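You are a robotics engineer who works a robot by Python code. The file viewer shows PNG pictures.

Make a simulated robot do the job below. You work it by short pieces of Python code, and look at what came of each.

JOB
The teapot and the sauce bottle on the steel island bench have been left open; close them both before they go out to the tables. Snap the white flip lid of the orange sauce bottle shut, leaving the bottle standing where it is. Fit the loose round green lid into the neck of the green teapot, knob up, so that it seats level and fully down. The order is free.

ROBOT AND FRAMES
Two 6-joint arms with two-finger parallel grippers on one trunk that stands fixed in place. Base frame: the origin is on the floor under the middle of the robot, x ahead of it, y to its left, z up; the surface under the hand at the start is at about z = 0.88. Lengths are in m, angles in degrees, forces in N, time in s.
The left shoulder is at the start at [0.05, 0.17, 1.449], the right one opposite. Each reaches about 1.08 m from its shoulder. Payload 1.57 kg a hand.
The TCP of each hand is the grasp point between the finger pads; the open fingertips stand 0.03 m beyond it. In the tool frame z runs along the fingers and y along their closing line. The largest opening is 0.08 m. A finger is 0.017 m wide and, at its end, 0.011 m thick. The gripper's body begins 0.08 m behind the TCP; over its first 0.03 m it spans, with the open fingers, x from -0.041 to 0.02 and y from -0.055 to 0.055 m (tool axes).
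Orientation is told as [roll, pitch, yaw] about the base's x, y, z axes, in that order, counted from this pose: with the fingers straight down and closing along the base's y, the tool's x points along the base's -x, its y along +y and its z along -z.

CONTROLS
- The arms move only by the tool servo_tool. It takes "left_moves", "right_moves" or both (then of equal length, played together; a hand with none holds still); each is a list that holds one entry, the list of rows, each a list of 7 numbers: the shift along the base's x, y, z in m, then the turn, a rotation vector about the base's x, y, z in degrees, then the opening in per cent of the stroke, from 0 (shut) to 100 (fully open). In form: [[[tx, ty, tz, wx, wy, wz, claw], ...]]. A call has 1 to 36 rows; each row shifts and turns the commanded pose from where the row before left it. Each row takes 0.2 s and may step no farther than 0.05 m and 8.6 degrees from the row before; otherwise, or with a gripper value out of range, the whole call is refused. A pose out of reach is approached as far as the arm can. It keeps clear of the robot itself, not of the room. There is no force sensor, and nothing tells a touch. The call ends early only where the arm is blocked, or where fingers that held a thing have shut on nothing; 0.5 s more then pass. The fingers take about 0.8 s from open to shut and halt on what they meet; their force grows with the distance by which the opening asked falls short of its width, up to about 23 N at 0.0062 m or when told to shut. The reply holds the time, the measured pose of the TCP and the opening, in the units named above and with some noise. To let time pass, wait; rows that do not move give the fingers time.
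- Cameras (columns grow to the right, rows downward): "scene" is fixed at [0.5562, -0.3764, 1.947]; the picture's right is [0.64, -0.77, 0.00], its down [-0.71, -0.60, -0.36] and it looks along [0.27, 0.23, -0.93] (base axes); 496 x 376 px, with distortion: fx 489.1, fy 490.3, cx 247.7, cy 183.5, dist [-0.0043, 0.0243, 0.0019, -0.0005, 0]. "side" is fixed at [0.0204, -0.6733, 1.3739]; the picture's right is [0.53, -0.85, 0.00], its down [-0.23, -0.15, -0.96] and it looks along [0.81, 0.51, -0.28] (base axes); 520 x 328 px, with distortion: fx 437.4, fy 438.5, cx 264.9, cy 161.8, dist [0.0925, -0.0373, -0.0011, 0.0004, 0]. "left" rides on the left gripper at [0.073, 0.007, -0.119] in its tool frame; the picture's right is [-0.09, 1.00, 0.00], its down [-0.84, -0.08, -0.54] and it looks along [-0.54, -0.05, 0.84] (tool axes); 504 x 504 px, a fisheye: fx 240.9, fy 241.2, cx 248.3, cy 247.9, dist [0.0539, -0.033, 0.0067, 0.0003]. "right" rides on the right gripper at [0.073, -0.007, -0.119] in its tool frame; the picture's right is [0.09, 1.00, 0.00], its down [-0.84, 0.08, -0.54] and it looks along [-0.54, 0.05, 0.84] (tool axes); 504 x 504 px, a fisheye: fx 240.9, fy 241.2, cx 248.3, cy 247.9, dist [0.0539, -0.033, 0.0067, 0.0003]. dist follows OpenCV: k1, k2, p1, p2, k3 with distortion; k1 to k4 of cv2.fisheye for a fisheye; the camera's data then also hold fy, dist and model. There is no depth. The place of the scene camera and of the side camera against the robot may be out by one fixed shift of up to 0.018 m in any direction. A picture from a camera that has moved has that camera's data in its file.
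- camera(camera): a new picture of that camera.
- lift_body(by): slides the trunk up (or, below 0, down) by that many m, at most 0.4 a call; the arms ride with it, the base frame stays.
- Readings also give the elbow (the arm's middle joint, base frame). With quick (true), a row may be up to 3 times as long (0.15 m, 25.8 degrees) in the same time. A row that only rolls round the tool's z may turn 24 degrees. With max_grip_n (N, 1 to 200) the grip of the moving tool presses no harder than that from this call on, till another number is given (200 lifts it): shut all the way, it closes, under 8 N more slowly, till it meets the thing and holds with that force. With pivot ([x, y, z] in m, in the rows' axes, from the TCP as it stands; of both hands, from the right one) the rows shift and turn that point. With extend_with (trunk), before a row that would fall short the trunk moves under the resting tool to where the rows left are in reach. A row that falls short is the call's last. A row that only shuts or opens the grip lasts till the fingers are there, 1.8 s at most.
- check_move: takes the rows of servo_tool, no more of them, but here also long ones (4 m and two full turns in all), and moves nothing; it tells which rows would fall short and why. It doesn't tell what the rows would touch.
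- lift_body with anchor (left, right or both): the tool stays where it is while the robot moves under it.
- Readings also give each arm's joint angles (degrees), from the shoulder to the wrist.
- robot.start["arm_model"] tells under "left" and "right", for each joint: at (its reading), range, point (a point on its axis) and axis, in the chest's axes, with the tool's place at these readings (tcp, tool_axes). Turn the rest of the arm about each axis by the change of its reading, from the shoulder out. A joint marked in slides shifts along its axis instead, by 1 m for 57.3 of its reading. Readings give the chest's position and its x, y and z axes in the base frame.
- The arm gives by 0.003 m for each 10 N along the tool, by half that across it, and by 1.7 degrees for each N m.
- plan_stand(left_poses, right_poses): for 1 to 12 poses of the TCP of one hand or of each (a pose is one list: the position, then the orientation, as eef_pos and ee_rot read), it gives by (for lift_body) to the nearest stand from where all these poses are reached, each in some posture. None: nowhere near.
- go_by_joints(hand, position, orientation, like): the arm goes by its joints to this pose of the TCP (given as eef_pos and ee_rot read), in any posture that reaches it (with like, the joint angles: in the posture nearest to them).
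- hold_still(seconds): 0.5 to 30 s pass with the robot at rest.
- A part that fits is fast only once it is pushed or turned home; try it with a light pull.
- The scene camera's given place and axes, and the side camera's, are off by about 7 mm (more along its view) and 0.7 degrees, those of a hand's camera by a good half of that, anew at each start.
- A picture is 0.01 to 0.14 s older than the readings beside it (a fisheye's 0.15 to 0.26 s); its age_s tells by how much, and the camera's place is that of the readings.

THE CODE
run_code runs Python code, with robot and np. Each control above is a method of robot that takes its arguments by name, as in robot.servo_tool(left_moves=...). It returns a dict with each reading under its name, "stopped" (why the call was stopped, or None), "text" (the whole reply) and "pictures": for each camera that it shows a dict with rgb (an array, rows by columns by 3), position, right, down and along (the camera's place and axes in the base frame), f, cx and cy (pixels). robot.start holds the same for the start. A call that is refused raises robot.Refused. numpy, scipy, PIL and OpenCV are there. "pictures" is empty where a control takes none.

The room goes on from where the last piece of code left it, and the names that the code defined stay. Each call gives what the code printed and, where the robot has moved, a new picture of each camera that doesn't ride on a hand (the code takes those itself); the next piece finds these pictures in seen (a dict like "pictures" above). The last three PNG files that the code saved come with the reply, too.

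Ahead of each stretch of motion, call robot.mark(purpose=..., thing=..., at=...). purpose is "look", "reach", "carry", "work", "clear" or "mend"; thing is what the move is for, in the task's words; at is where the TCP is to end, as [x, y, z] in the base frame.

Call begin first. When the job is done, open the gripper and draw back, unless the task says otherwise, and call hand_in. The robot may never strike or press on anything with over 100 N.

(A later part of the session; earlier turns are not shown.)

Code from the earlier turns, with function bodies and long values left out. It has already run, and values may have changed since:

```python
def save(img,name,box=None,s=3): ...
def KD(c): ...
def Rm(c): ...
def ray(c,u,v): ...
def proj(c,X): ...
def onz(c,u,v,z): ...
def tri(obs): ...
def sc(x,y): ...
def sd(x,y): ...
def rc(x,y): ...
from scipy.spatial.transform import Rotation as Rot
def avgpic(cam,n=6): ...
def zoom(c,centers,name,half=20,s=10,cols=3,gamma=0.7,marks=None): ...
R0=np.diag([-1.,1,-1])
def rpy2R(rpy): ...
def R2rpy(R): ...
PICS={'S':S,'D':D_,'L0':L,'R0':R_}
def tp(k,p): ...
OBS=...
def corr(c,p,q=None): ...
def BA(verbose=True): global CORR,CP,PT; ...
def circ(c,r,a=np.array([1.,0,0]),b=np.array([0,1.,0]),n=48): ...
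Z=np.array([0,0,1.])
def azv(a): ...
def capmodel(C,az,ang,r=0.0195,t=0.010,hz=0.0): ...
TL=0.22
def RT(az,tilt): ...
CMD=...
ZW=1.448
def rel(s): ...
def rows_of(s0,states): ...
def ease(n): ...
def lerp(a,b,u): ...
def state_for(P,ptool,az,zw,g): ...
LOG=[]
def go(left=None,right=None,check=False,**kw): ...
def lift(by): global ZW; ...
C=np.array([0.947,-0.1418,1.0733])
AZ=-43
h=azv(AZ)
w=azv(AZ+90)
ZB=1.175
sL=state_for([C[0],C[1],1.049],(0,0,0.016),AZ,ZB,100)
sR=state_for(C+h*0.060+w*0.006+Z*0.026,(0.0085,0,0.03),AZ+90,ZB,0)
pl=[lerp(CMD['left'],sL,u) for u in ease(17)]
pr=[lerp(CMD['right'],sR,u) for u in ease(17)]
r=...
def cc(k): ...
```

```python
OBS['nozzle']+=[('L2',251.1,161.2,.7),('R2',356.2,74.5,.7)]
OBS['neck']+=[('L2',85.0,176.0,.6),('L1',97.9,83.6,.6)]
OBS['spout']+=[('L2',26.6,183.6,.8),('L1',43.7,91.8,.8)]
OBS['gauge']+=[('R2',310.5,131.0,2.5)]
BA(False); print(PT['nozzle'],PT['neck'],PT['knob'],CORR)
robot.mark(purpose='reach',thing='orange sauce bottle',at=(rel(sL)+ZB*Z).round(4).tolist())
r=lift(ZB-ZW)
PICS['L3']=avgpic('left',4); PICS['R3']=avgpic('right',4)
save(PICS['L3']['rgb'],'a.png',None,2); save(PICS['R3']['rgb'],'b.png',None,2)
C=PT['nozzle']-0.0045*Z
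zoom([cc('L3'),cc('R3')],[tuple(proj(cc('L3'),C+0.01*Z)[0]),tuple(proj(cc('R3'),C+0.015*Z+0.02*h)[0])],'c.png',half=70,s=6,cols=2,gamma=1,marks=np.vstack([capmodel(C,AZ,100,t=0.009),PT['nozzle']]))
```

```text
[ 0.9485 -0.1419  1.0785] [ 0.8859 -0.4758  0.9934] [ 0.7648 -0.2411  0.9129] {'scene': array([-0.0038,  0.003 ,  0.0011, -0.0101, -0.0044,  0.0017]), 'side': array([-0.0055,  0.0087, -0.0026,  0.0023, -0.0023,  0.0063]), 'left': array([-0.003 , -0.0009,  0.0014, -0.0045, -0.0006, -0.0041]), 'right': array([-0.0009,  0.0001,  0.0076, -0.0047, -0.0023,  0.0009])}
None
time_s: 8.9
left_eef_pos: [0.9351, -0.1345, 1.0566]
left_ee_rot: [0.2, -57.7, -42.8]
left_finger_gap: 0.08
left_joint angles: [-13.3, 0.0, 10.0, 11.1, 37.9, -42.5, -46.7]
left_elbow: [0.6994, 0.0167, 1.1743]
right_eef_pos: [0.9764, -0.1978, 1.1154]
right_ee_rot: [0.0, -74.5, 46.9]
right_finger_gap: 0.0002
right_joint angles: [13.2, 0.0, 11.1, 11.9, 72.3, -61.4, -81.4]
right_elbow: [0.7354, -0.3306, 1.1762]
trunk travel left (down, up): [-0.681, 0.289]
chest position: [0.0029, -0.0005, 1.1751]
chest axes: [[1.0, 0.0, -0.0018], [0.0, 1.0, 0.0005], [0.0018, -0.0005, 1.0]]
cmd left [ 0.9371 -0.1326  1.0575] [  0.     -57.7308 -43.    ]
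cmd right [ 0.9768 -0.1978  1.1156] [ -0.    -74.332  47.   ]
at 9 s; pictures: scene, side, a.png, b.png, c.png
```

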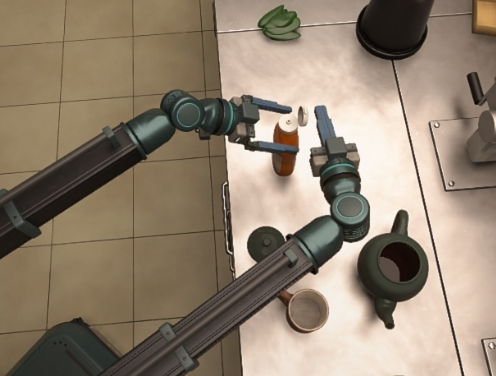

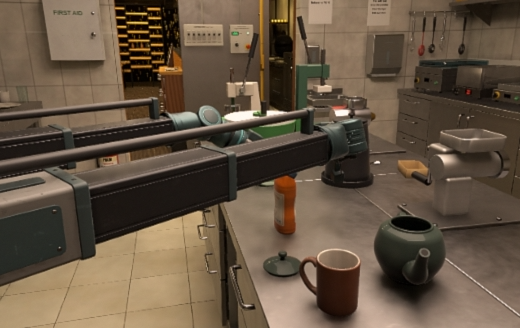

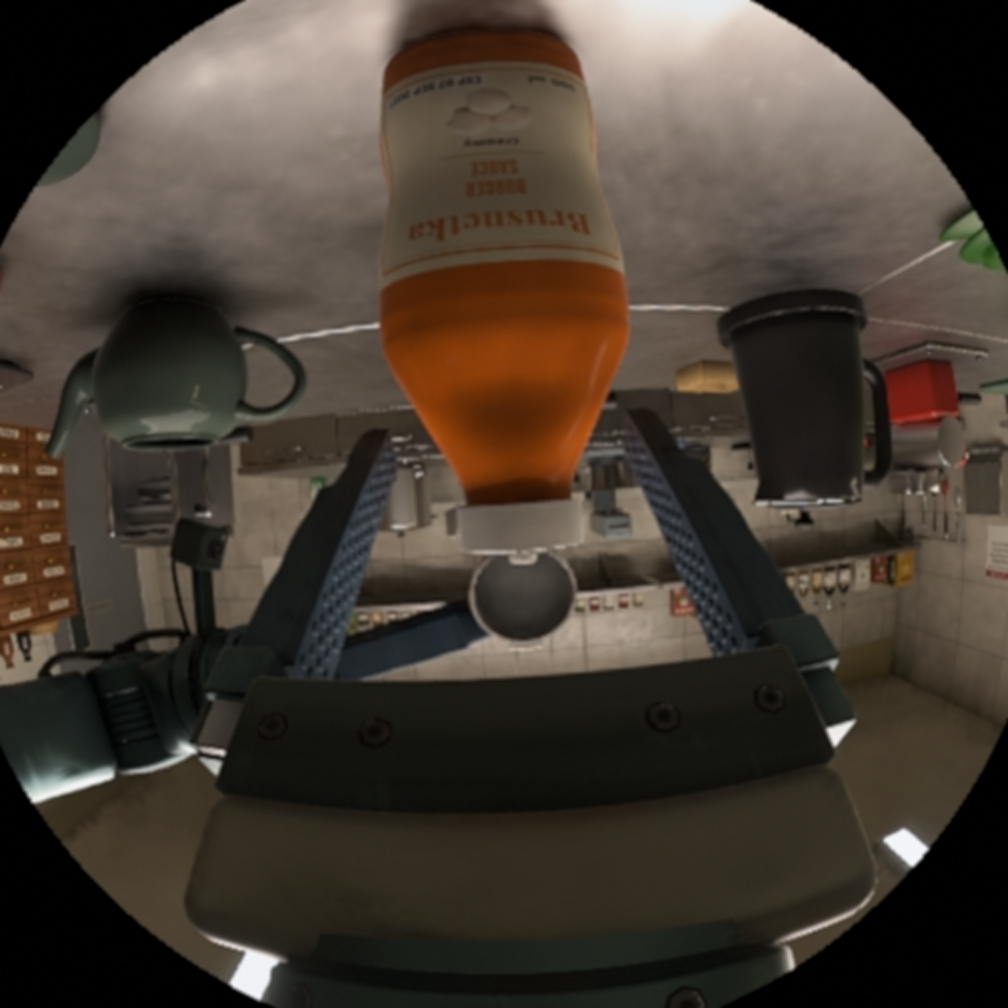

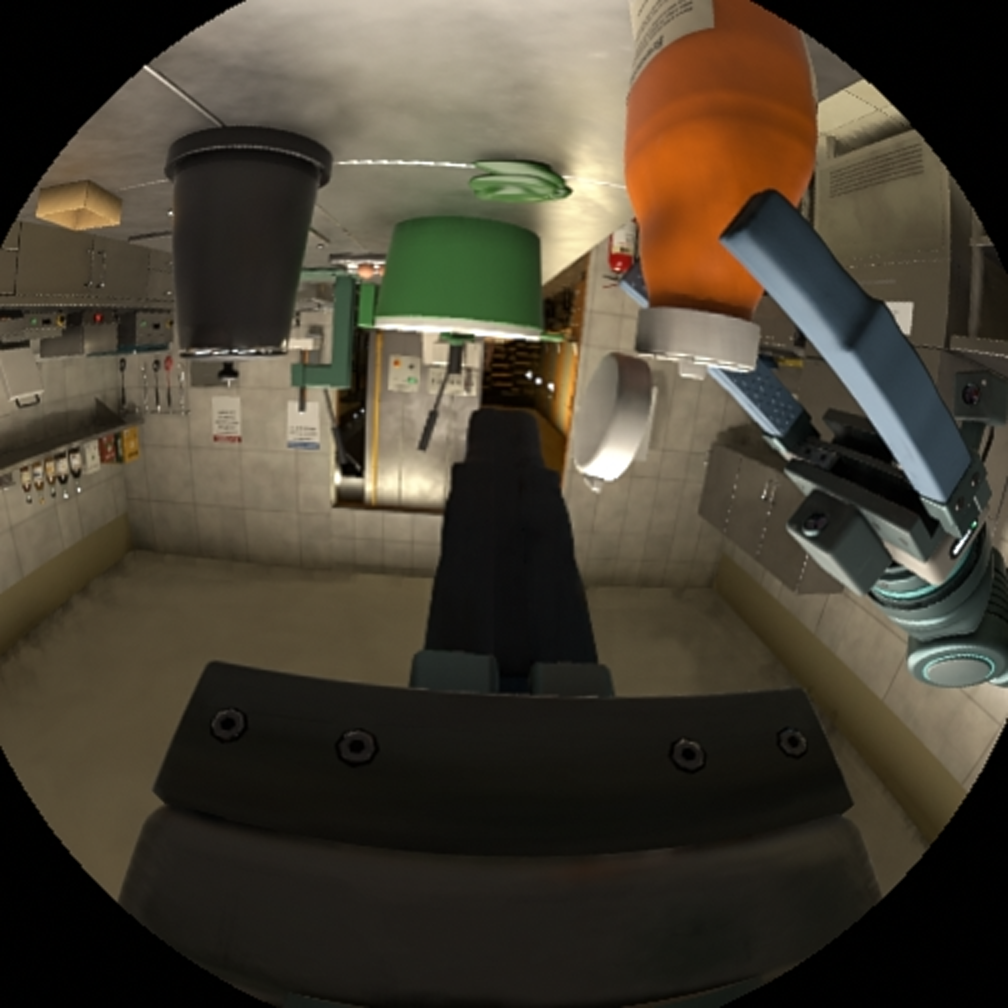

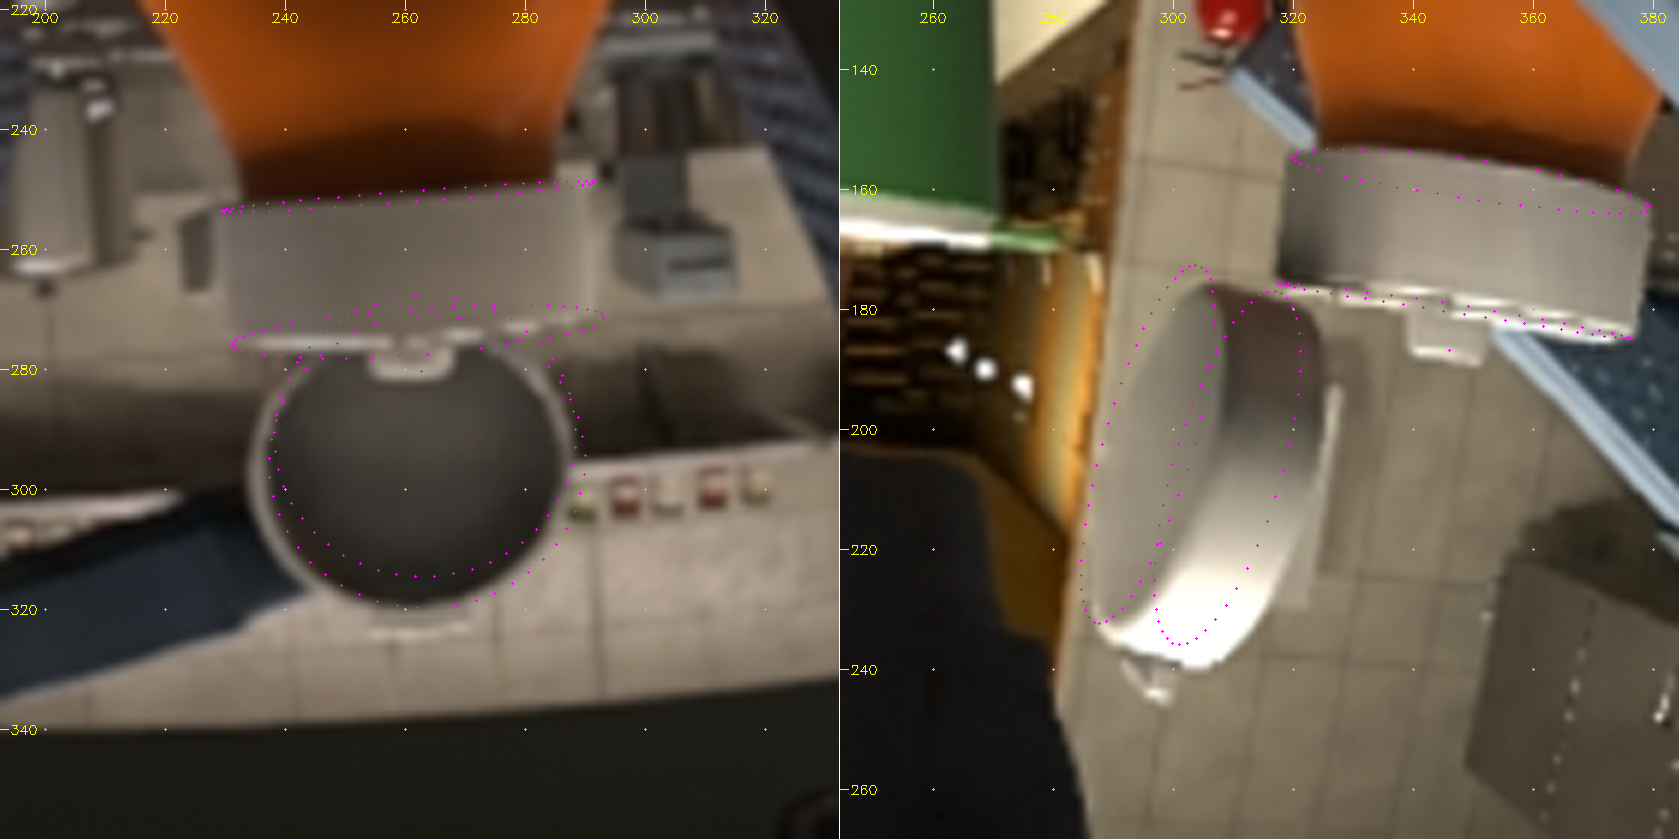

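```python
OBS['nozzle']+=[('L3',260.9,280.8,.8),('R3',345.2,188.2,.8)]
BA(False); print(PT['nozzle'])
C=np.array([*PT['nozzle'][:2],1.0737])
s0=CMD['left']
s1=dict(W=s0['W']+w[:2]*0.0025,R=s0['R'],g=85); s2=dict(s1,g=0)
robot.mark(purpose='reach',thing='neck of the orange sauce bottle, to steady it',at=(rel(s1)+ZW*Z).round(4).tolist())
r=go(left=[s1,s2],max_grip_n=7)
PICS['L4']=avgpic('left',4); PICS['R4']=avgpic('right',4)
save(np.hstack([PICS['L3']['rgb'][:340,140:380],PICS['L4']['rgb'][:340,140:380]]),'a.png',None,3)
save(np.hstack([PICS['R3']['rgb'][:300,220:460],PICS['R4']['rgb'][:300,220:460]]),'b.png',None,3)
```

```text
[ 0.9483 -0.1423  1.0788]
None
time_s: 11.7
left_eef_pos: [0.939, -0.1327, 1.0564]
left_ee_rot: [-0.1, -57.7, -42.7]
left_finger_gap: 0.0535
left_joint angles: [-13.1, 0.0, 10.1, 11.1, 38.2, -42.7, -46.9]
left_elbow: [0.7016, 0.0185, 1.1794]
right_eef_pos: [0.9765, -0.198, 1.1153]
right_ee_rot: [0.1, -74.5, 46.9]
right_finger_gap: 0.0002
right_joint angles: [13.2, 0.0, 11.1, 11.9, 72.3, -61.4, -81.4]
right_elbow: [0.7354, -0.3306, 1.1762]
left joints allow a turn about the tool's z of: [120.0, -220.0]
trunk travel left (down, up): [-0.681, 0.289]
chest position: [0.0028, -0.0007, 1.1751]
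chest axes: [[1.0, -0.0001, -0.0017], [0.0001, 1.0, 0.0006], [0.0017, -0.0006, 1.0]]
cmd left [ 0.9388 -0.1307  1.0575] [  0.     -57.7308 -43.    ]
cmd right [ 0.9768 -0.1978  1.1156] [ -0.    -74.332  47.   ]
at 12 s; pictures: scene, side, a.png, b.png
```

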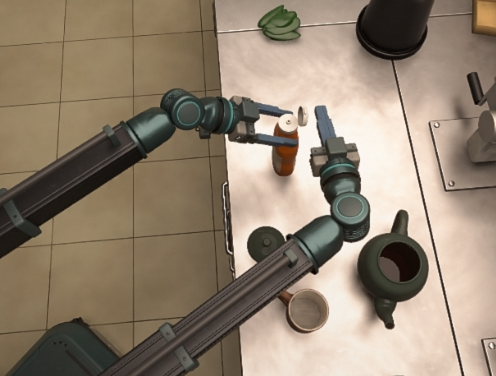

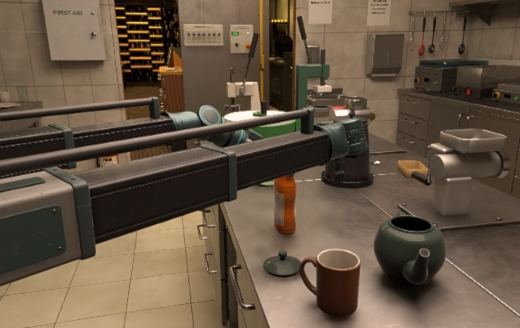

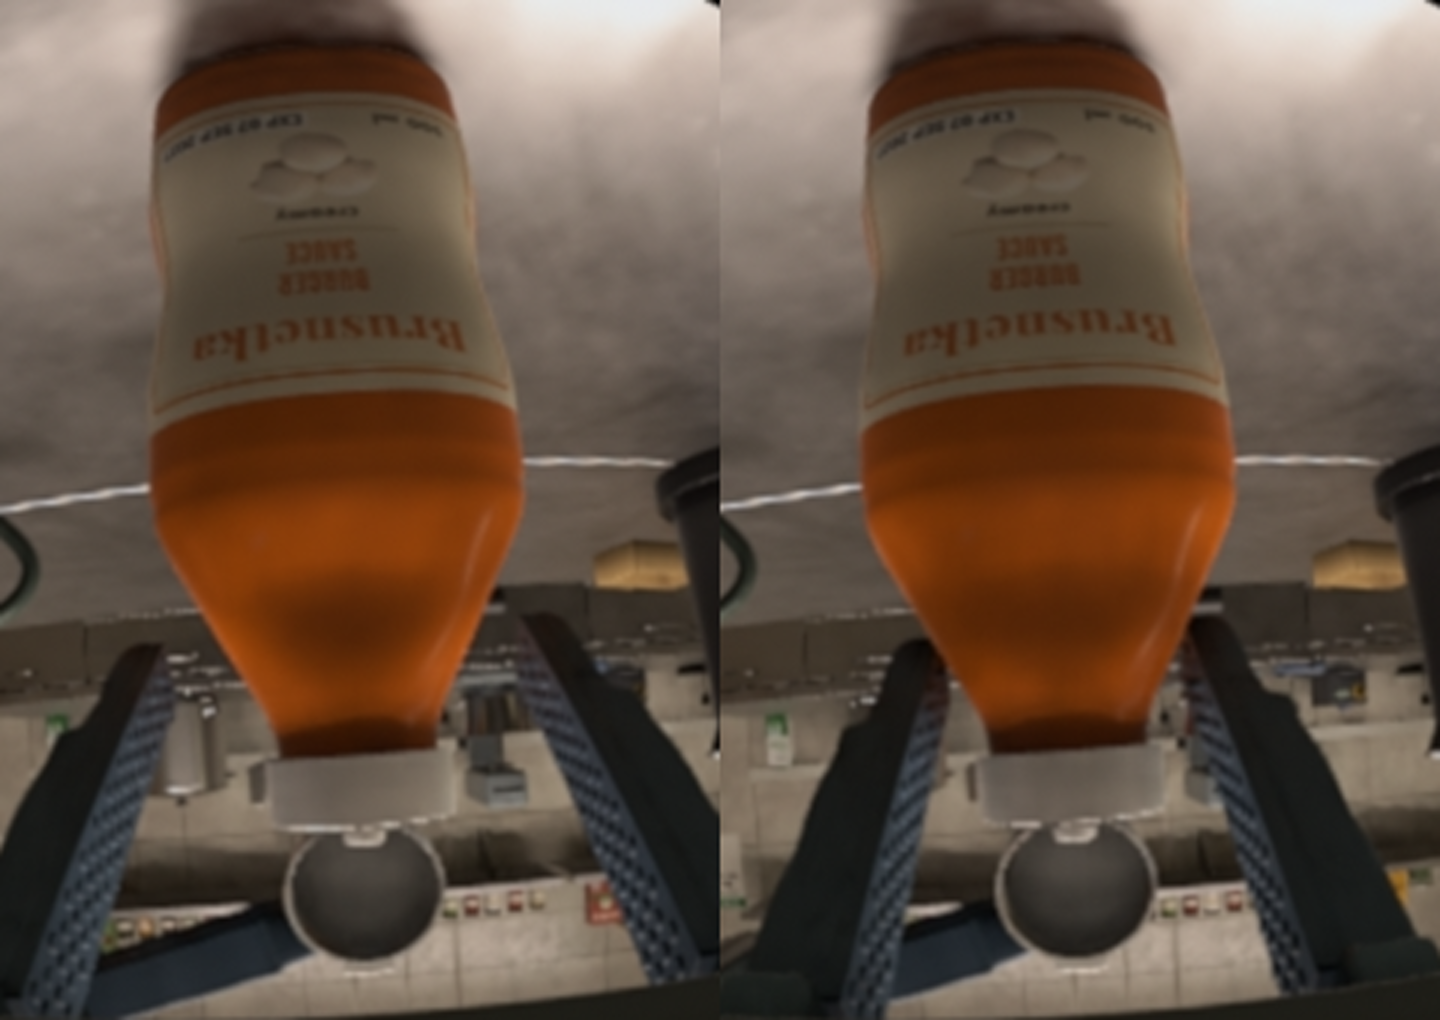

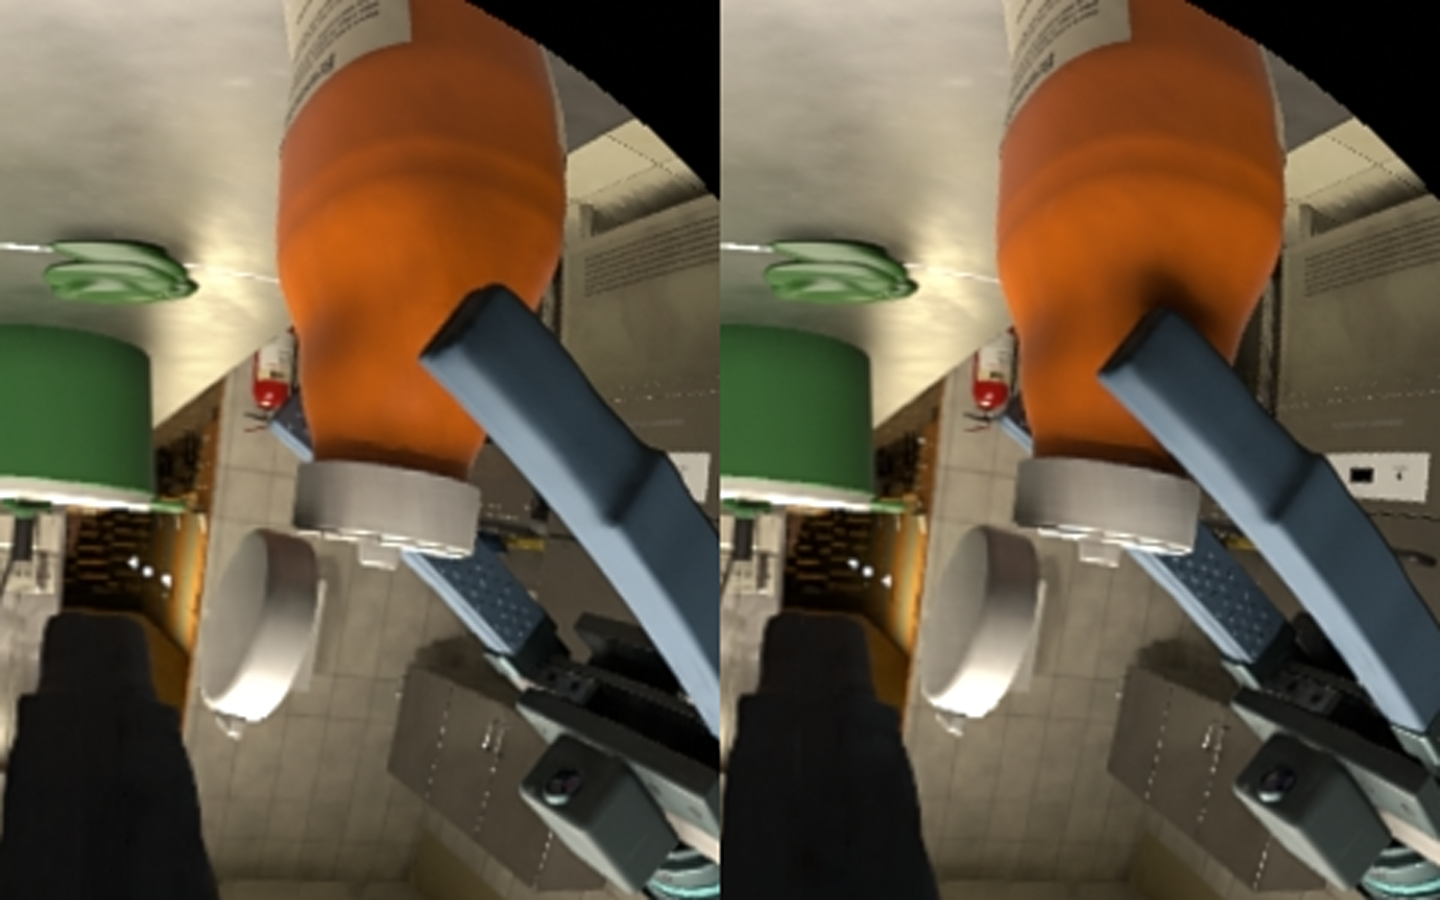

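```python
def pst(s,z,lat=0.005): return state_for([*(C+h*s+w*lat)[:2],z],(0.0085,0,0.03),AZ+90,ZW,0)
wp=[(0.056,1.0995),(0.049,1.100),(0.041,1.101),(0.033,1.102),(0.025,1.102),(0.018,1.1005),(0.011,1.0975),(0.005,1.0935),(0.001,1.089),(-0.002,1.085),(-0.003,1.082),(-0.003,1.080)]
pr=[pst(*p) for p in wp]
t=go(right=pr,check=True); print(t)
if t.startswith('every'):
    robot.mark(purpose='work',thing='white flip lid of the sauce bottle',at=(rel(pr[-1])+ZW*Z).round(4).tolist())
    r=go(right=pr)
    PICS['L5']=avgpic('left',4); PICS['R5']=avgpic('right',4)
    save(np.hstack([PICS['L4']['rgb'][:340,140:380],PICS['L5']['rgb'][:340,140:380]]),'a.png',None,3)
    save(PICS['R5']['rgb'],'b.png',None,2)
    zoom([cc('L5'),cc('R5')],[tuple(proj(cc('L5'),C+0.005*Z)[0]),tuple(proj(cc('R5'),C+0.005*Z)[0])],'c.png',half=50,s=8,cols=2,gamma=0.8)
```

```text
every row is in reach
None
time_s: 14.7
left_eef_pos: [0.939, -0.1322, 1.0558]
left_ee_rot: [0.0, -57.8, -42.8]
left_finger_gap: 0.0518
left_joint angles: [-13.2, 0.0, 10.1, 11.2, 38.2, -42.6, -46.9]
left_elbow: [0.7049, 0.0175, 1.1775]
right_eef_pos: [0.9315, -0.1549, 1.1023]
right_ee_rot: [-0.2, -71.0, 46.9]
right_finger_gap: 0.0002
right_joint angles: [10.4, 0.0, 9.7, 10.4, 67.6, -59.2, -78.1]
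right_elbow: [0.6897, -0.2875, 1.1775]
right joints allow a turn about the tool's z of: [250.0, -90.0]
trunk travel left (down, up): [-0.681, 0.289]
chest position: [-0.0006, -0.0, 1.1742]
chest axes: [[1.0, 0.0, -0.0004], [0.0, 1.0, 0.0004], [0.0004, -0.0004, 1.0]]
cmd left [ 0.9388 -0.1307  1.0575] [  0.     -57.7308 -43.    ]
cmd right [ 0.9324 -0.155   1.0984] [  0.     -69.6272  47.    ]
at 15 s; pictures: scene, side, a.png, b.png, c.png
```

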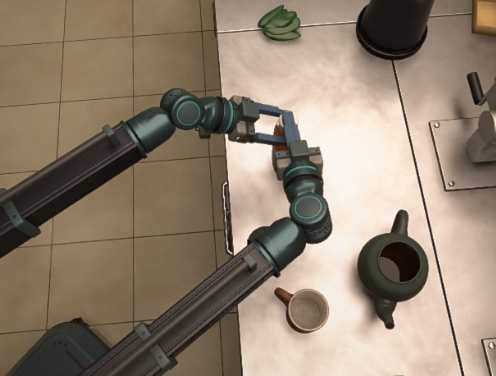

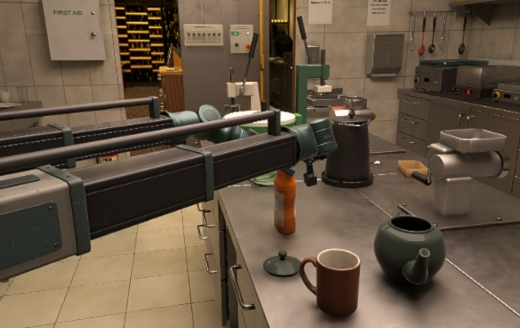

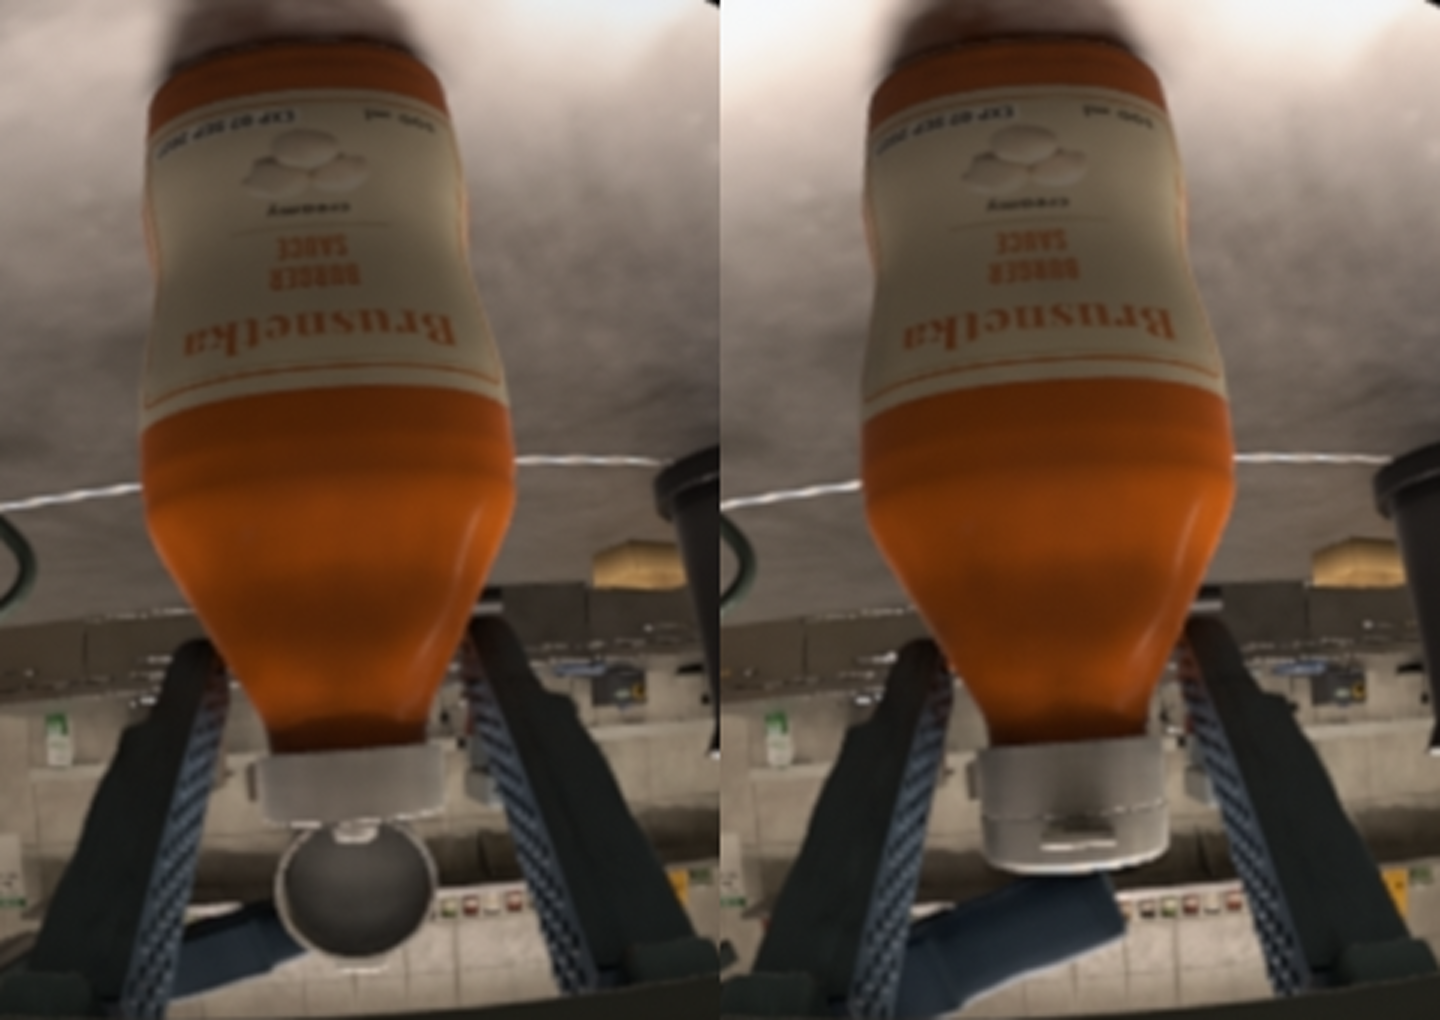

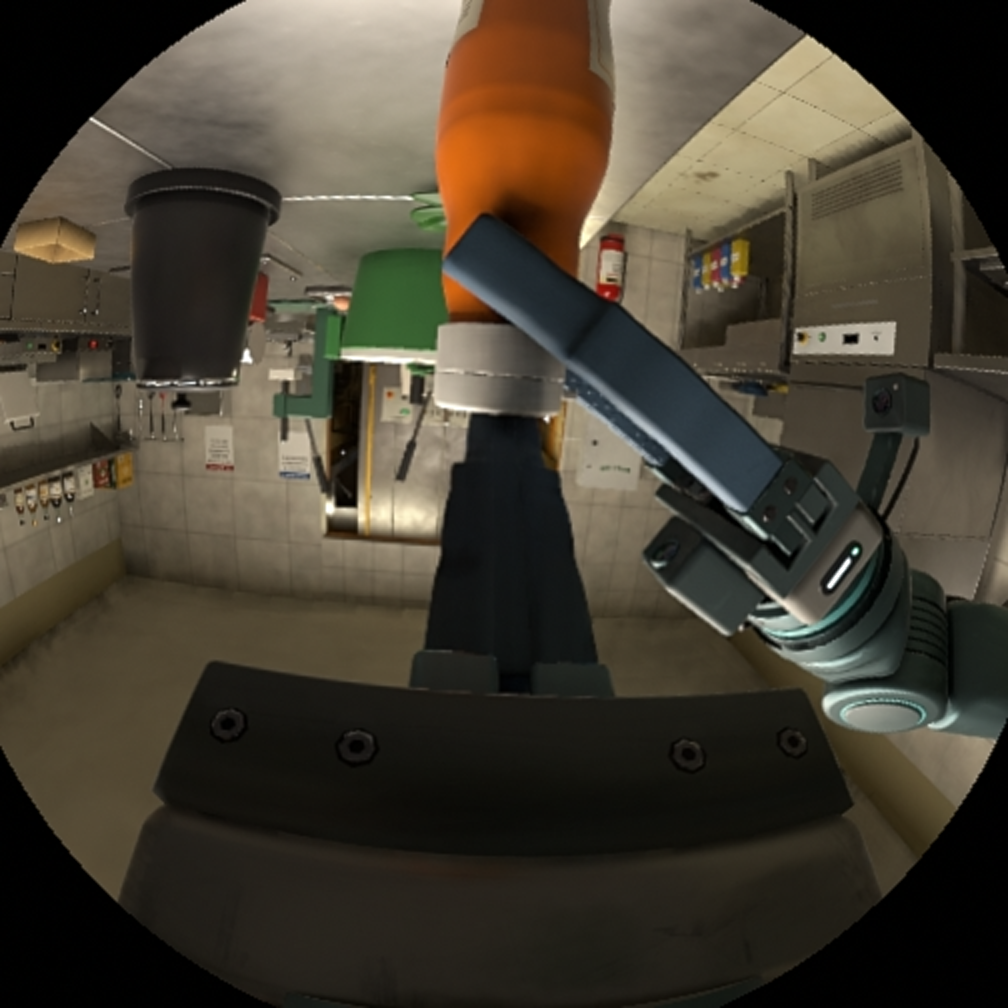

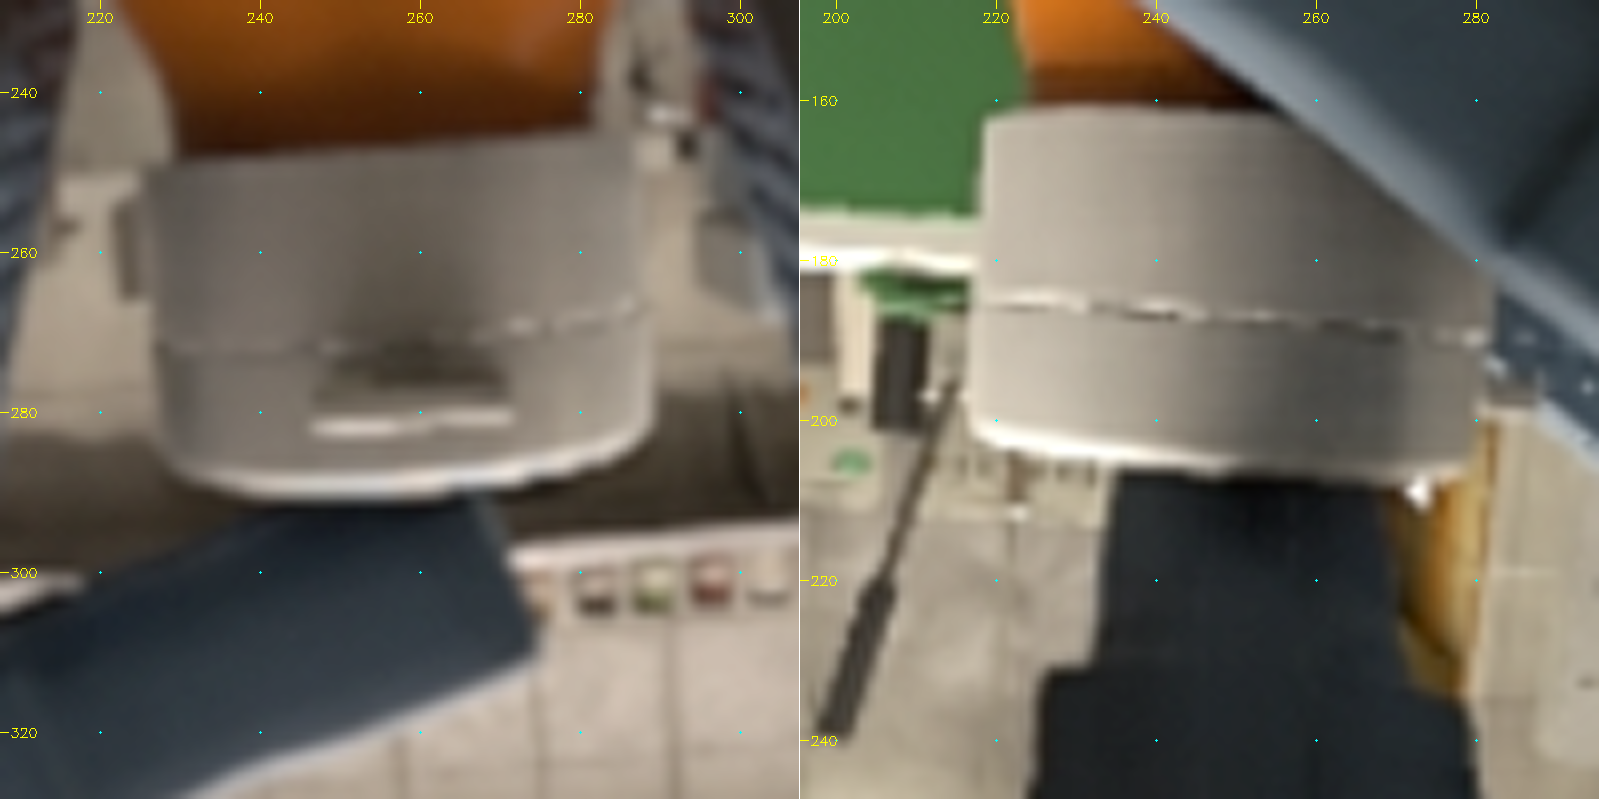

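```python
pr=[pst(-0.003,1.0785),pst(-0.003,1.077)]
robot.mark(purpose='work',thing='white flip lid of the sauce bottle, pressed home',at=(rel(pr[-1])+ZW*Z).round(4).tolist())
r=go(right=pr)
PICS['L6']=avgpic('left',4); PICS['R6']=avgpic('right',4)
zoom([cc('L5'),cc('R5'),cc('L6'),cc('R6')],[(257,275),(248,192)]*2,'c.png',half=42,s=8,cols=2,gamma=0.8)
```

```text
None
time_s: 15.7
left_eef_pos: [0.9386, -0.132, 1.0584]
left_ee_rot: [0.1, -57.9, -42.8]
left_finger_gap: 0.051
left_joint angles: [-13.2, 0.0, 10.1, 11.2, 38.2, -42.6, -47.0]
left_elbow: [0.7049, 0.0175, 1.1775]
right_eef_pos: [0.9313, -0.1549, 1.1023]
right_ee_rot: [0.8, -70.7, 46.0]
right_finger_gap: 0.0002
right_joint angles: [10.4, 0.0, 9.7, 10.5, 67.4, -59.4, -77.8]
right_elbow: [0.6904, -0.2861, 1.1737]
right joints allow a turn about the tool's z of: [250.0, -90.0]
trunk travel left (down, up): [-0.681, 0.289]
chest position: [-0.0004, -0.0007, 1.1754]
chest axes: [[1.0, 0.0, 0.0003], [0.0, 1.0, 0.0003], [-0.0003, -0.0003, 1.0]]
cmd left [ 0.9388 -0.1307  1.0575] [  0.     -57.7308 -43.    ]
cmd right [ 0.9325 -0.1548  1.0957] [ -0.     -68.8824  47.    ]
at 16 s; pictures: scene, side, c.png
```

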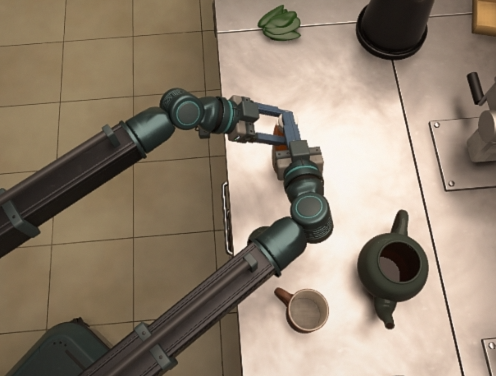

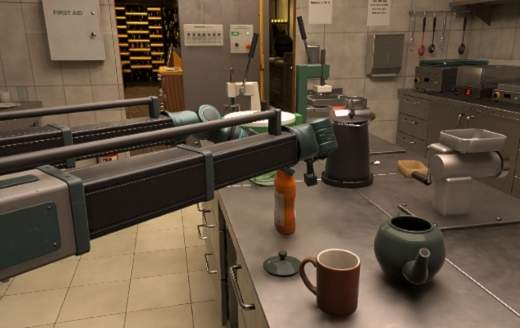

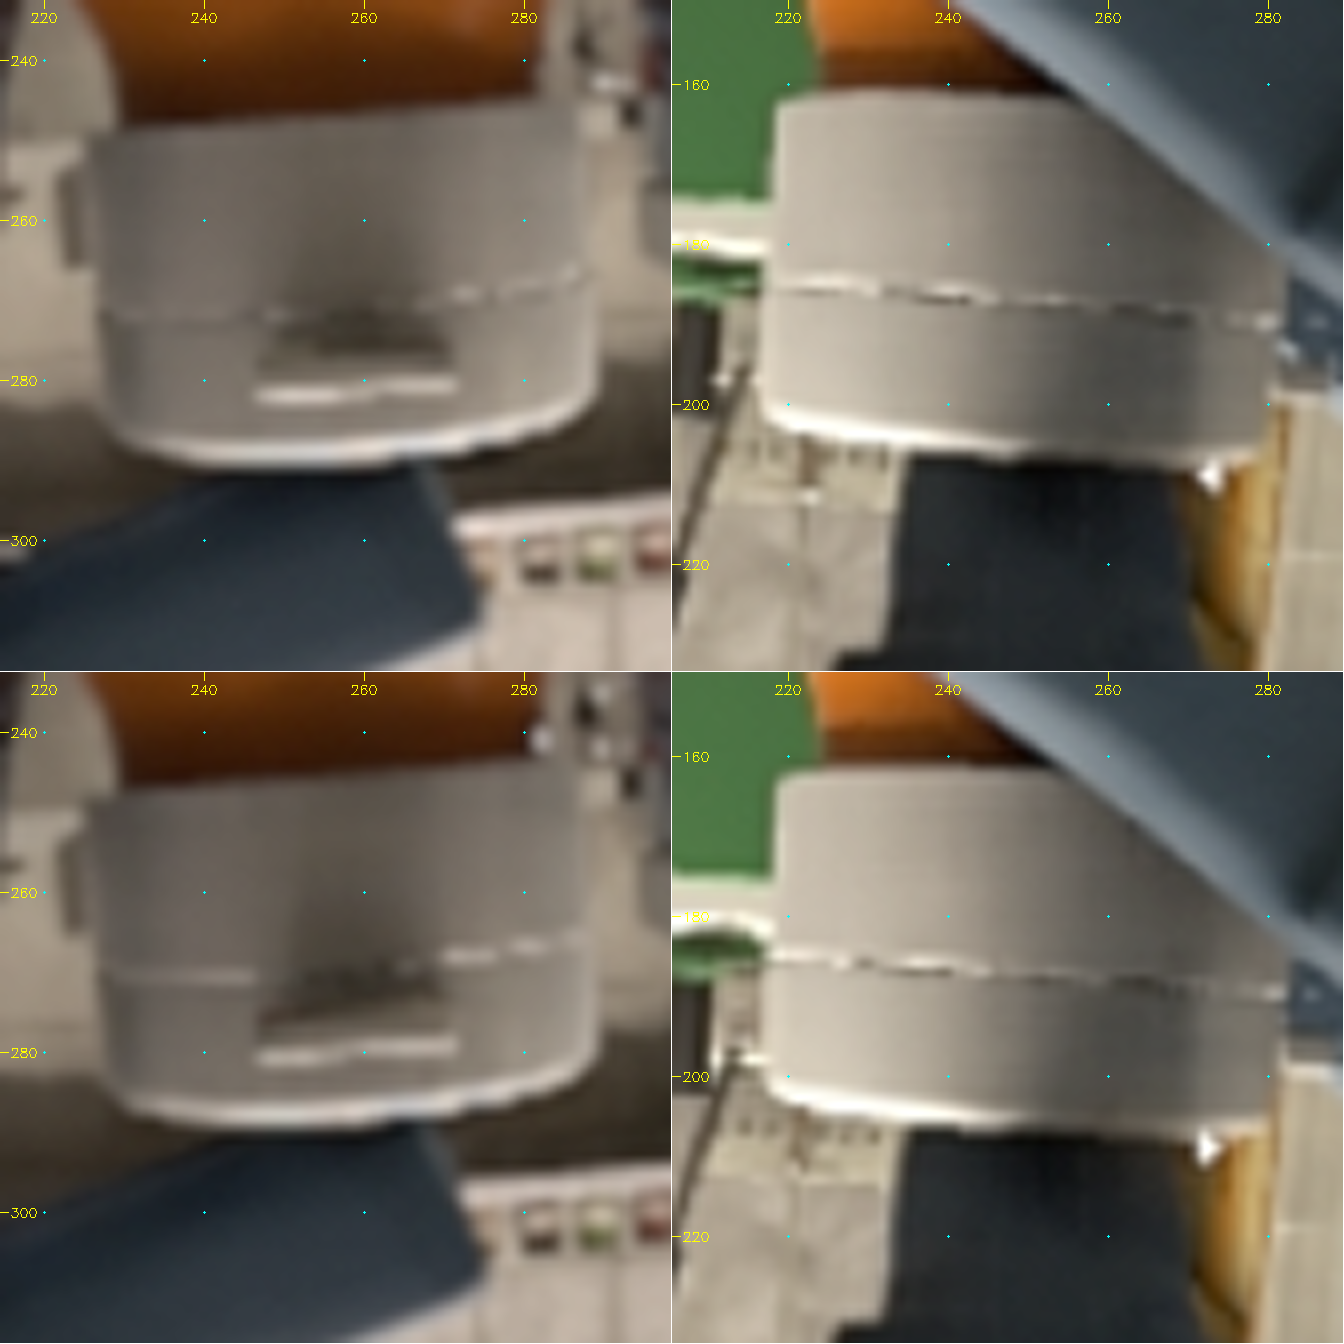

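```python
pr=[pst(-0.003,1.083),pst(-0.003,1.092,0.003),pst(-0.003,1.100,-0.005),pst(-0.003,1.103,-0.019),pst(-0.003,1.102,-0.030)]
robot.mark(purpose='clear',thing='white flip lid of the sauce bottle',at=(rel(pr[-1])+ZW*Z).round(4).tolist())
r=go(right=pr)
PICS['L7']=avgpic('left',4); PICS['R7']=avgpic('right',4)
zoom([cc('L6'),cc('R6'),cc('L7'),cc('R7')],[(257,275),(248,192),(257,275),tuple(proj(cc('R7'),C+0.003*Z)[0])],'c.png',half=42,s=8,cols=2,gamma=0.8)
```

```text
None
time_s: 17.2
left_eef_pos: [0.9389, -0.1321, 1.0583]
left_ee_rot: [0.0, -58.2, -42.8]
left_finger_gap: 0.051
left_joint angles: [-13.1, 0.0, 10.1, 11.1, 38.6, -42.3, -47.3]
left_elbow: [0.7037, 0.0184, 1.1738]
right_eef_pos: [0.9059, -0.181, 1.1177]
right_ee_rot: [0.2, -75.2, 47.0]
right_finger_gap: 0.0002
right_joint angles: [13.2, 0.0, 9.1, 9.8, 73.2, -61.5, -81.8]
right_elbow: [0.6652, -0.3132, 1.1774]
right joints allow a turn about the tool's z of: [250.0, -90.0]
trunk travel left (down, up): [-0.681, 0.289]
chest position: [0.0015, -0.0002, 1.1757]
chest axes: [[1.0, 0.0001, -0.0011], [-0.0001, 1.0, 0.0005], [0.0011, -0.0005, 1.0]]
cmd left [ 0.9388 -0.1307  1.0575] [  0.     -57.7308 -43.    ]
cmd right [ 0.9074 -0.1818  1.118 ] [  0.     -74.9797  47.    ]
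at 17 s; pictures: scene, side, c.png
```

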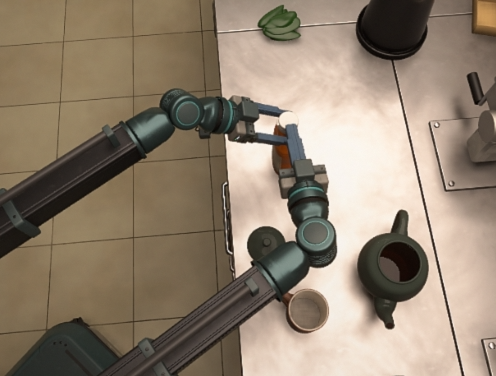

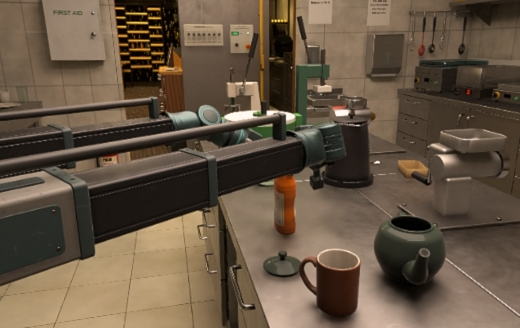

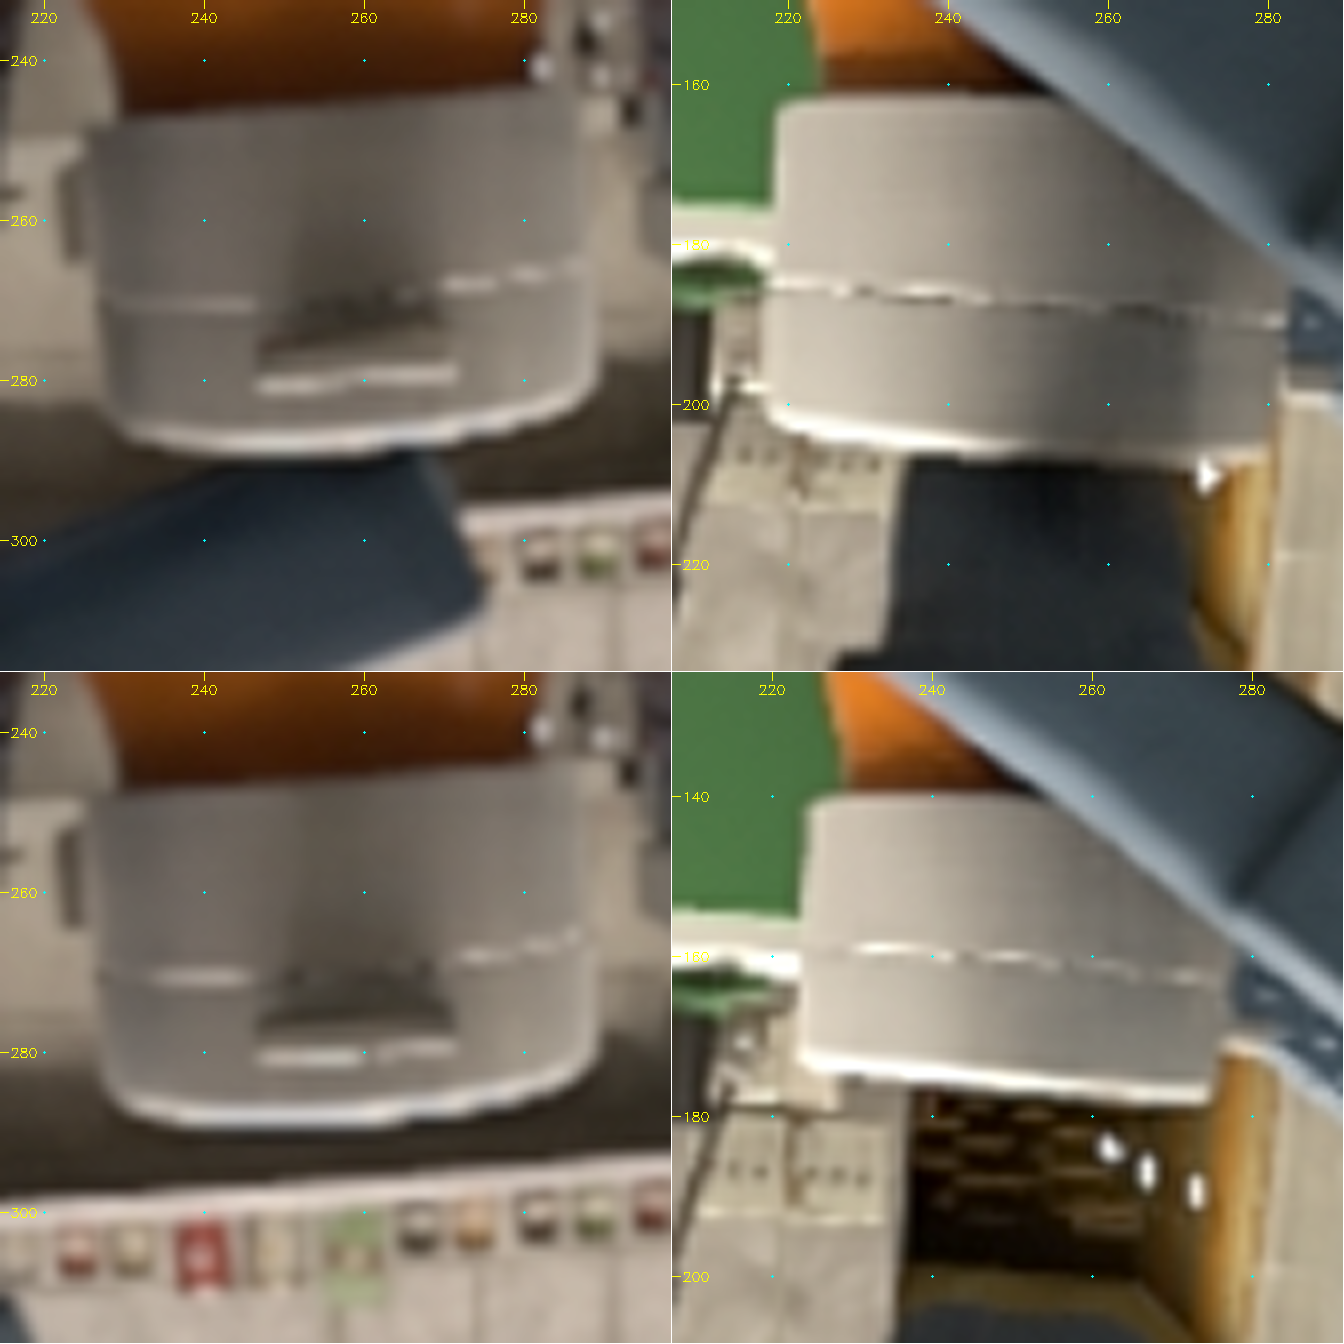

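```python
SH=np.array([0.0507,-0.1698]); KN=PT['knob'].copy(); TILT=8
def over(P,g,ptool=(0,0,0.020)):
    az=np.degrees(np.arctan2(*(P[:2]-SH)[::-1])); R=RT(az,TILT)
    return dict(W=(np.array(P)-R@(np.array(ptool)+[0,0,TL]))[:2],R=R,g=g)
sK=over(KN,55)
def handpts(s,zw):
    g=s['g']*0.0004; P=[]
    for z in np.linspace(-0.08,0.03,12):
        for x in(-.0085,.0085):
            for y in(g,g+(0.011 if z>0 else 0.018)): P+=[(x,y,z),(x,-y,z)]
    for z in(-.08,-.11,-.14):
        for x in(-.05,0,.025):
            for y in(-.06,0,.06): P.append((x,y,z))
    for x in(.06,.09):
        for y in(-.025,.025):
            for z in(-.105,-.145): P.append((x,y,z))
    return rel(s)+zw*Z+np.array(P)@s['R'].T
def clear(P):
    q=P-C; rr=np.hypot(np.maximum(np.abs(q@w)-0.013,0),q@h)-0.028
    b=np.hypot(np.maximum(rr,0),np.maximum(P[:,2]-1.025,0)).min()
    n=np.hypot(np.maximum(np.hypot(q[:,0],q[:,1])-0.024,0),np.maximum(P[:,2]-1.085,0)).min()
    def cyl(c,r,z): return np.hypot(np.maximum(np.linalg.norm(P[:,:2]-c[:2],axis=1)-r,0),np.maximum(P[:,2]-z,0)).min()
    return np.array([b,n,cyl(PT['mug'],.043,.975),cyl(np.array([.70,-.335]),.02,.97),cyl(KN,.01,.919),cyl(PT['neck'],.075,.995)])
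N=16
l0=CMD['left']; l1=dict(W=l0['W']-h[:2]*0.12,R=l0['R'],g=100)
pl=[dict(l0,g=100)]*3+[dict(lerp(l0,l1,u),g=100) for u in ease(8)]; pl+=[pl[-1]]*(N-len(pl))
pr=[lerp(CMD['right'],sK,u) for u in ease(N)]
for i,s in enumerate(pr): s['g']=float(np.clip((i-6)*18.5,0,55))
from scipy.spatial.distance import cdist
for a,b in zip(pl,pr):
    print(rel(b)+ZW*Z,clear(handpts(b,ZW)),round(cdist(handpts(a,ZW),handpts(b,ZW)).min(),3))
rw=np.array(rows_of(CMD['right'],pr)); print(np.linalg.norm(rw[:,:3],axis=1).max(),np.linalg.norm(rw[:,3:6],axis=1).max())
print(go(pl,pr,check=True))
print('mug handle',tri([(CP['S'],276.5,290.5),(CP['D'],301,266)]))
```

```text
[ 0.9077 -0.1823  1.1154] [0.074  0.0155 0.1308 0.1218 0.1418 0.1228] 0.029
[ 0.9084 -0.1838  1.1081] [0.0656 0.0096 0.1273 0.1196 0.1387 0.1235] 0.023
[ 0.9086 -0.1863  1.0968] [0.0527 0.0101 0.1218 0.1165 0.1341 0.1252] 0.014
[ 0.9075 -0.19    1.0823] [0.0363 0.007  0.1151 0.1132 0.1289 0.1287] 0.003
[ 0.9042 -0.1949  1.0654] [0.0192 0.0126 0.1084 0.1074 0.1238 0.1324] 0.005
[ 0.8979 -0.2009  1.0474] [0.0139 0.0216 0.1028 0.0993 0.1198 0.1285] 0.022
[ 0.8883 -0.2076  1.0291] [0.017  0.034  0.0994 0.0894 0.1169 0.1224] 0.044
[ 0.8752 -0.2146  1.0118] [0.0301 0.0469 0.0936 0.0782 0.1146 0.1197] 0.064
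[ 0.8592 -0.2213  0.9964] [0.0457 0.0622 0.0901 0.0712 0.1071 0.121 ] 0.077
[ 0.8411 -0.2273  0.9835] [0.0629 0.079  0.0911 0.0698 0.0827 0.1242] 0.078
[ 0.8222 -0.2323  0.9735] [0.0823 0.0983 0.0936 0.0736 0.0581 0.1249] 0.078
[ 0.8037 -0.236   0.9663] [0.0979 0.1058 0.0859 0.0757 0.0363 0.1229] 0.078
[ 0.7871 -0.2386  0.9616] [0.1018 0.1128 0.0821 0.0696 0.0203 0.1237] 0.08
[ 0.7738 -0.24    0.9589] [0.1063 0.1188 0.0811 0.0614 0.0134 0.1258] 0.082
[ 0.7651 -0.2408  0.9575] [0.1097 0.123  0.0813 0.0549 0.0138 0.1279] 0.084
[ 0.7619 -0.241   0.9571] [0.111  0.1245 0.0816 0.0528 0.015  0.1287] 0.085
0.023225919496602434 7.7677196849426995
every row is in reach
mug handle (array([ 0.6946, -0.3242,  0.9409]), [0.0007, 0.0007])
at 17 s; pictures: scene, side
```

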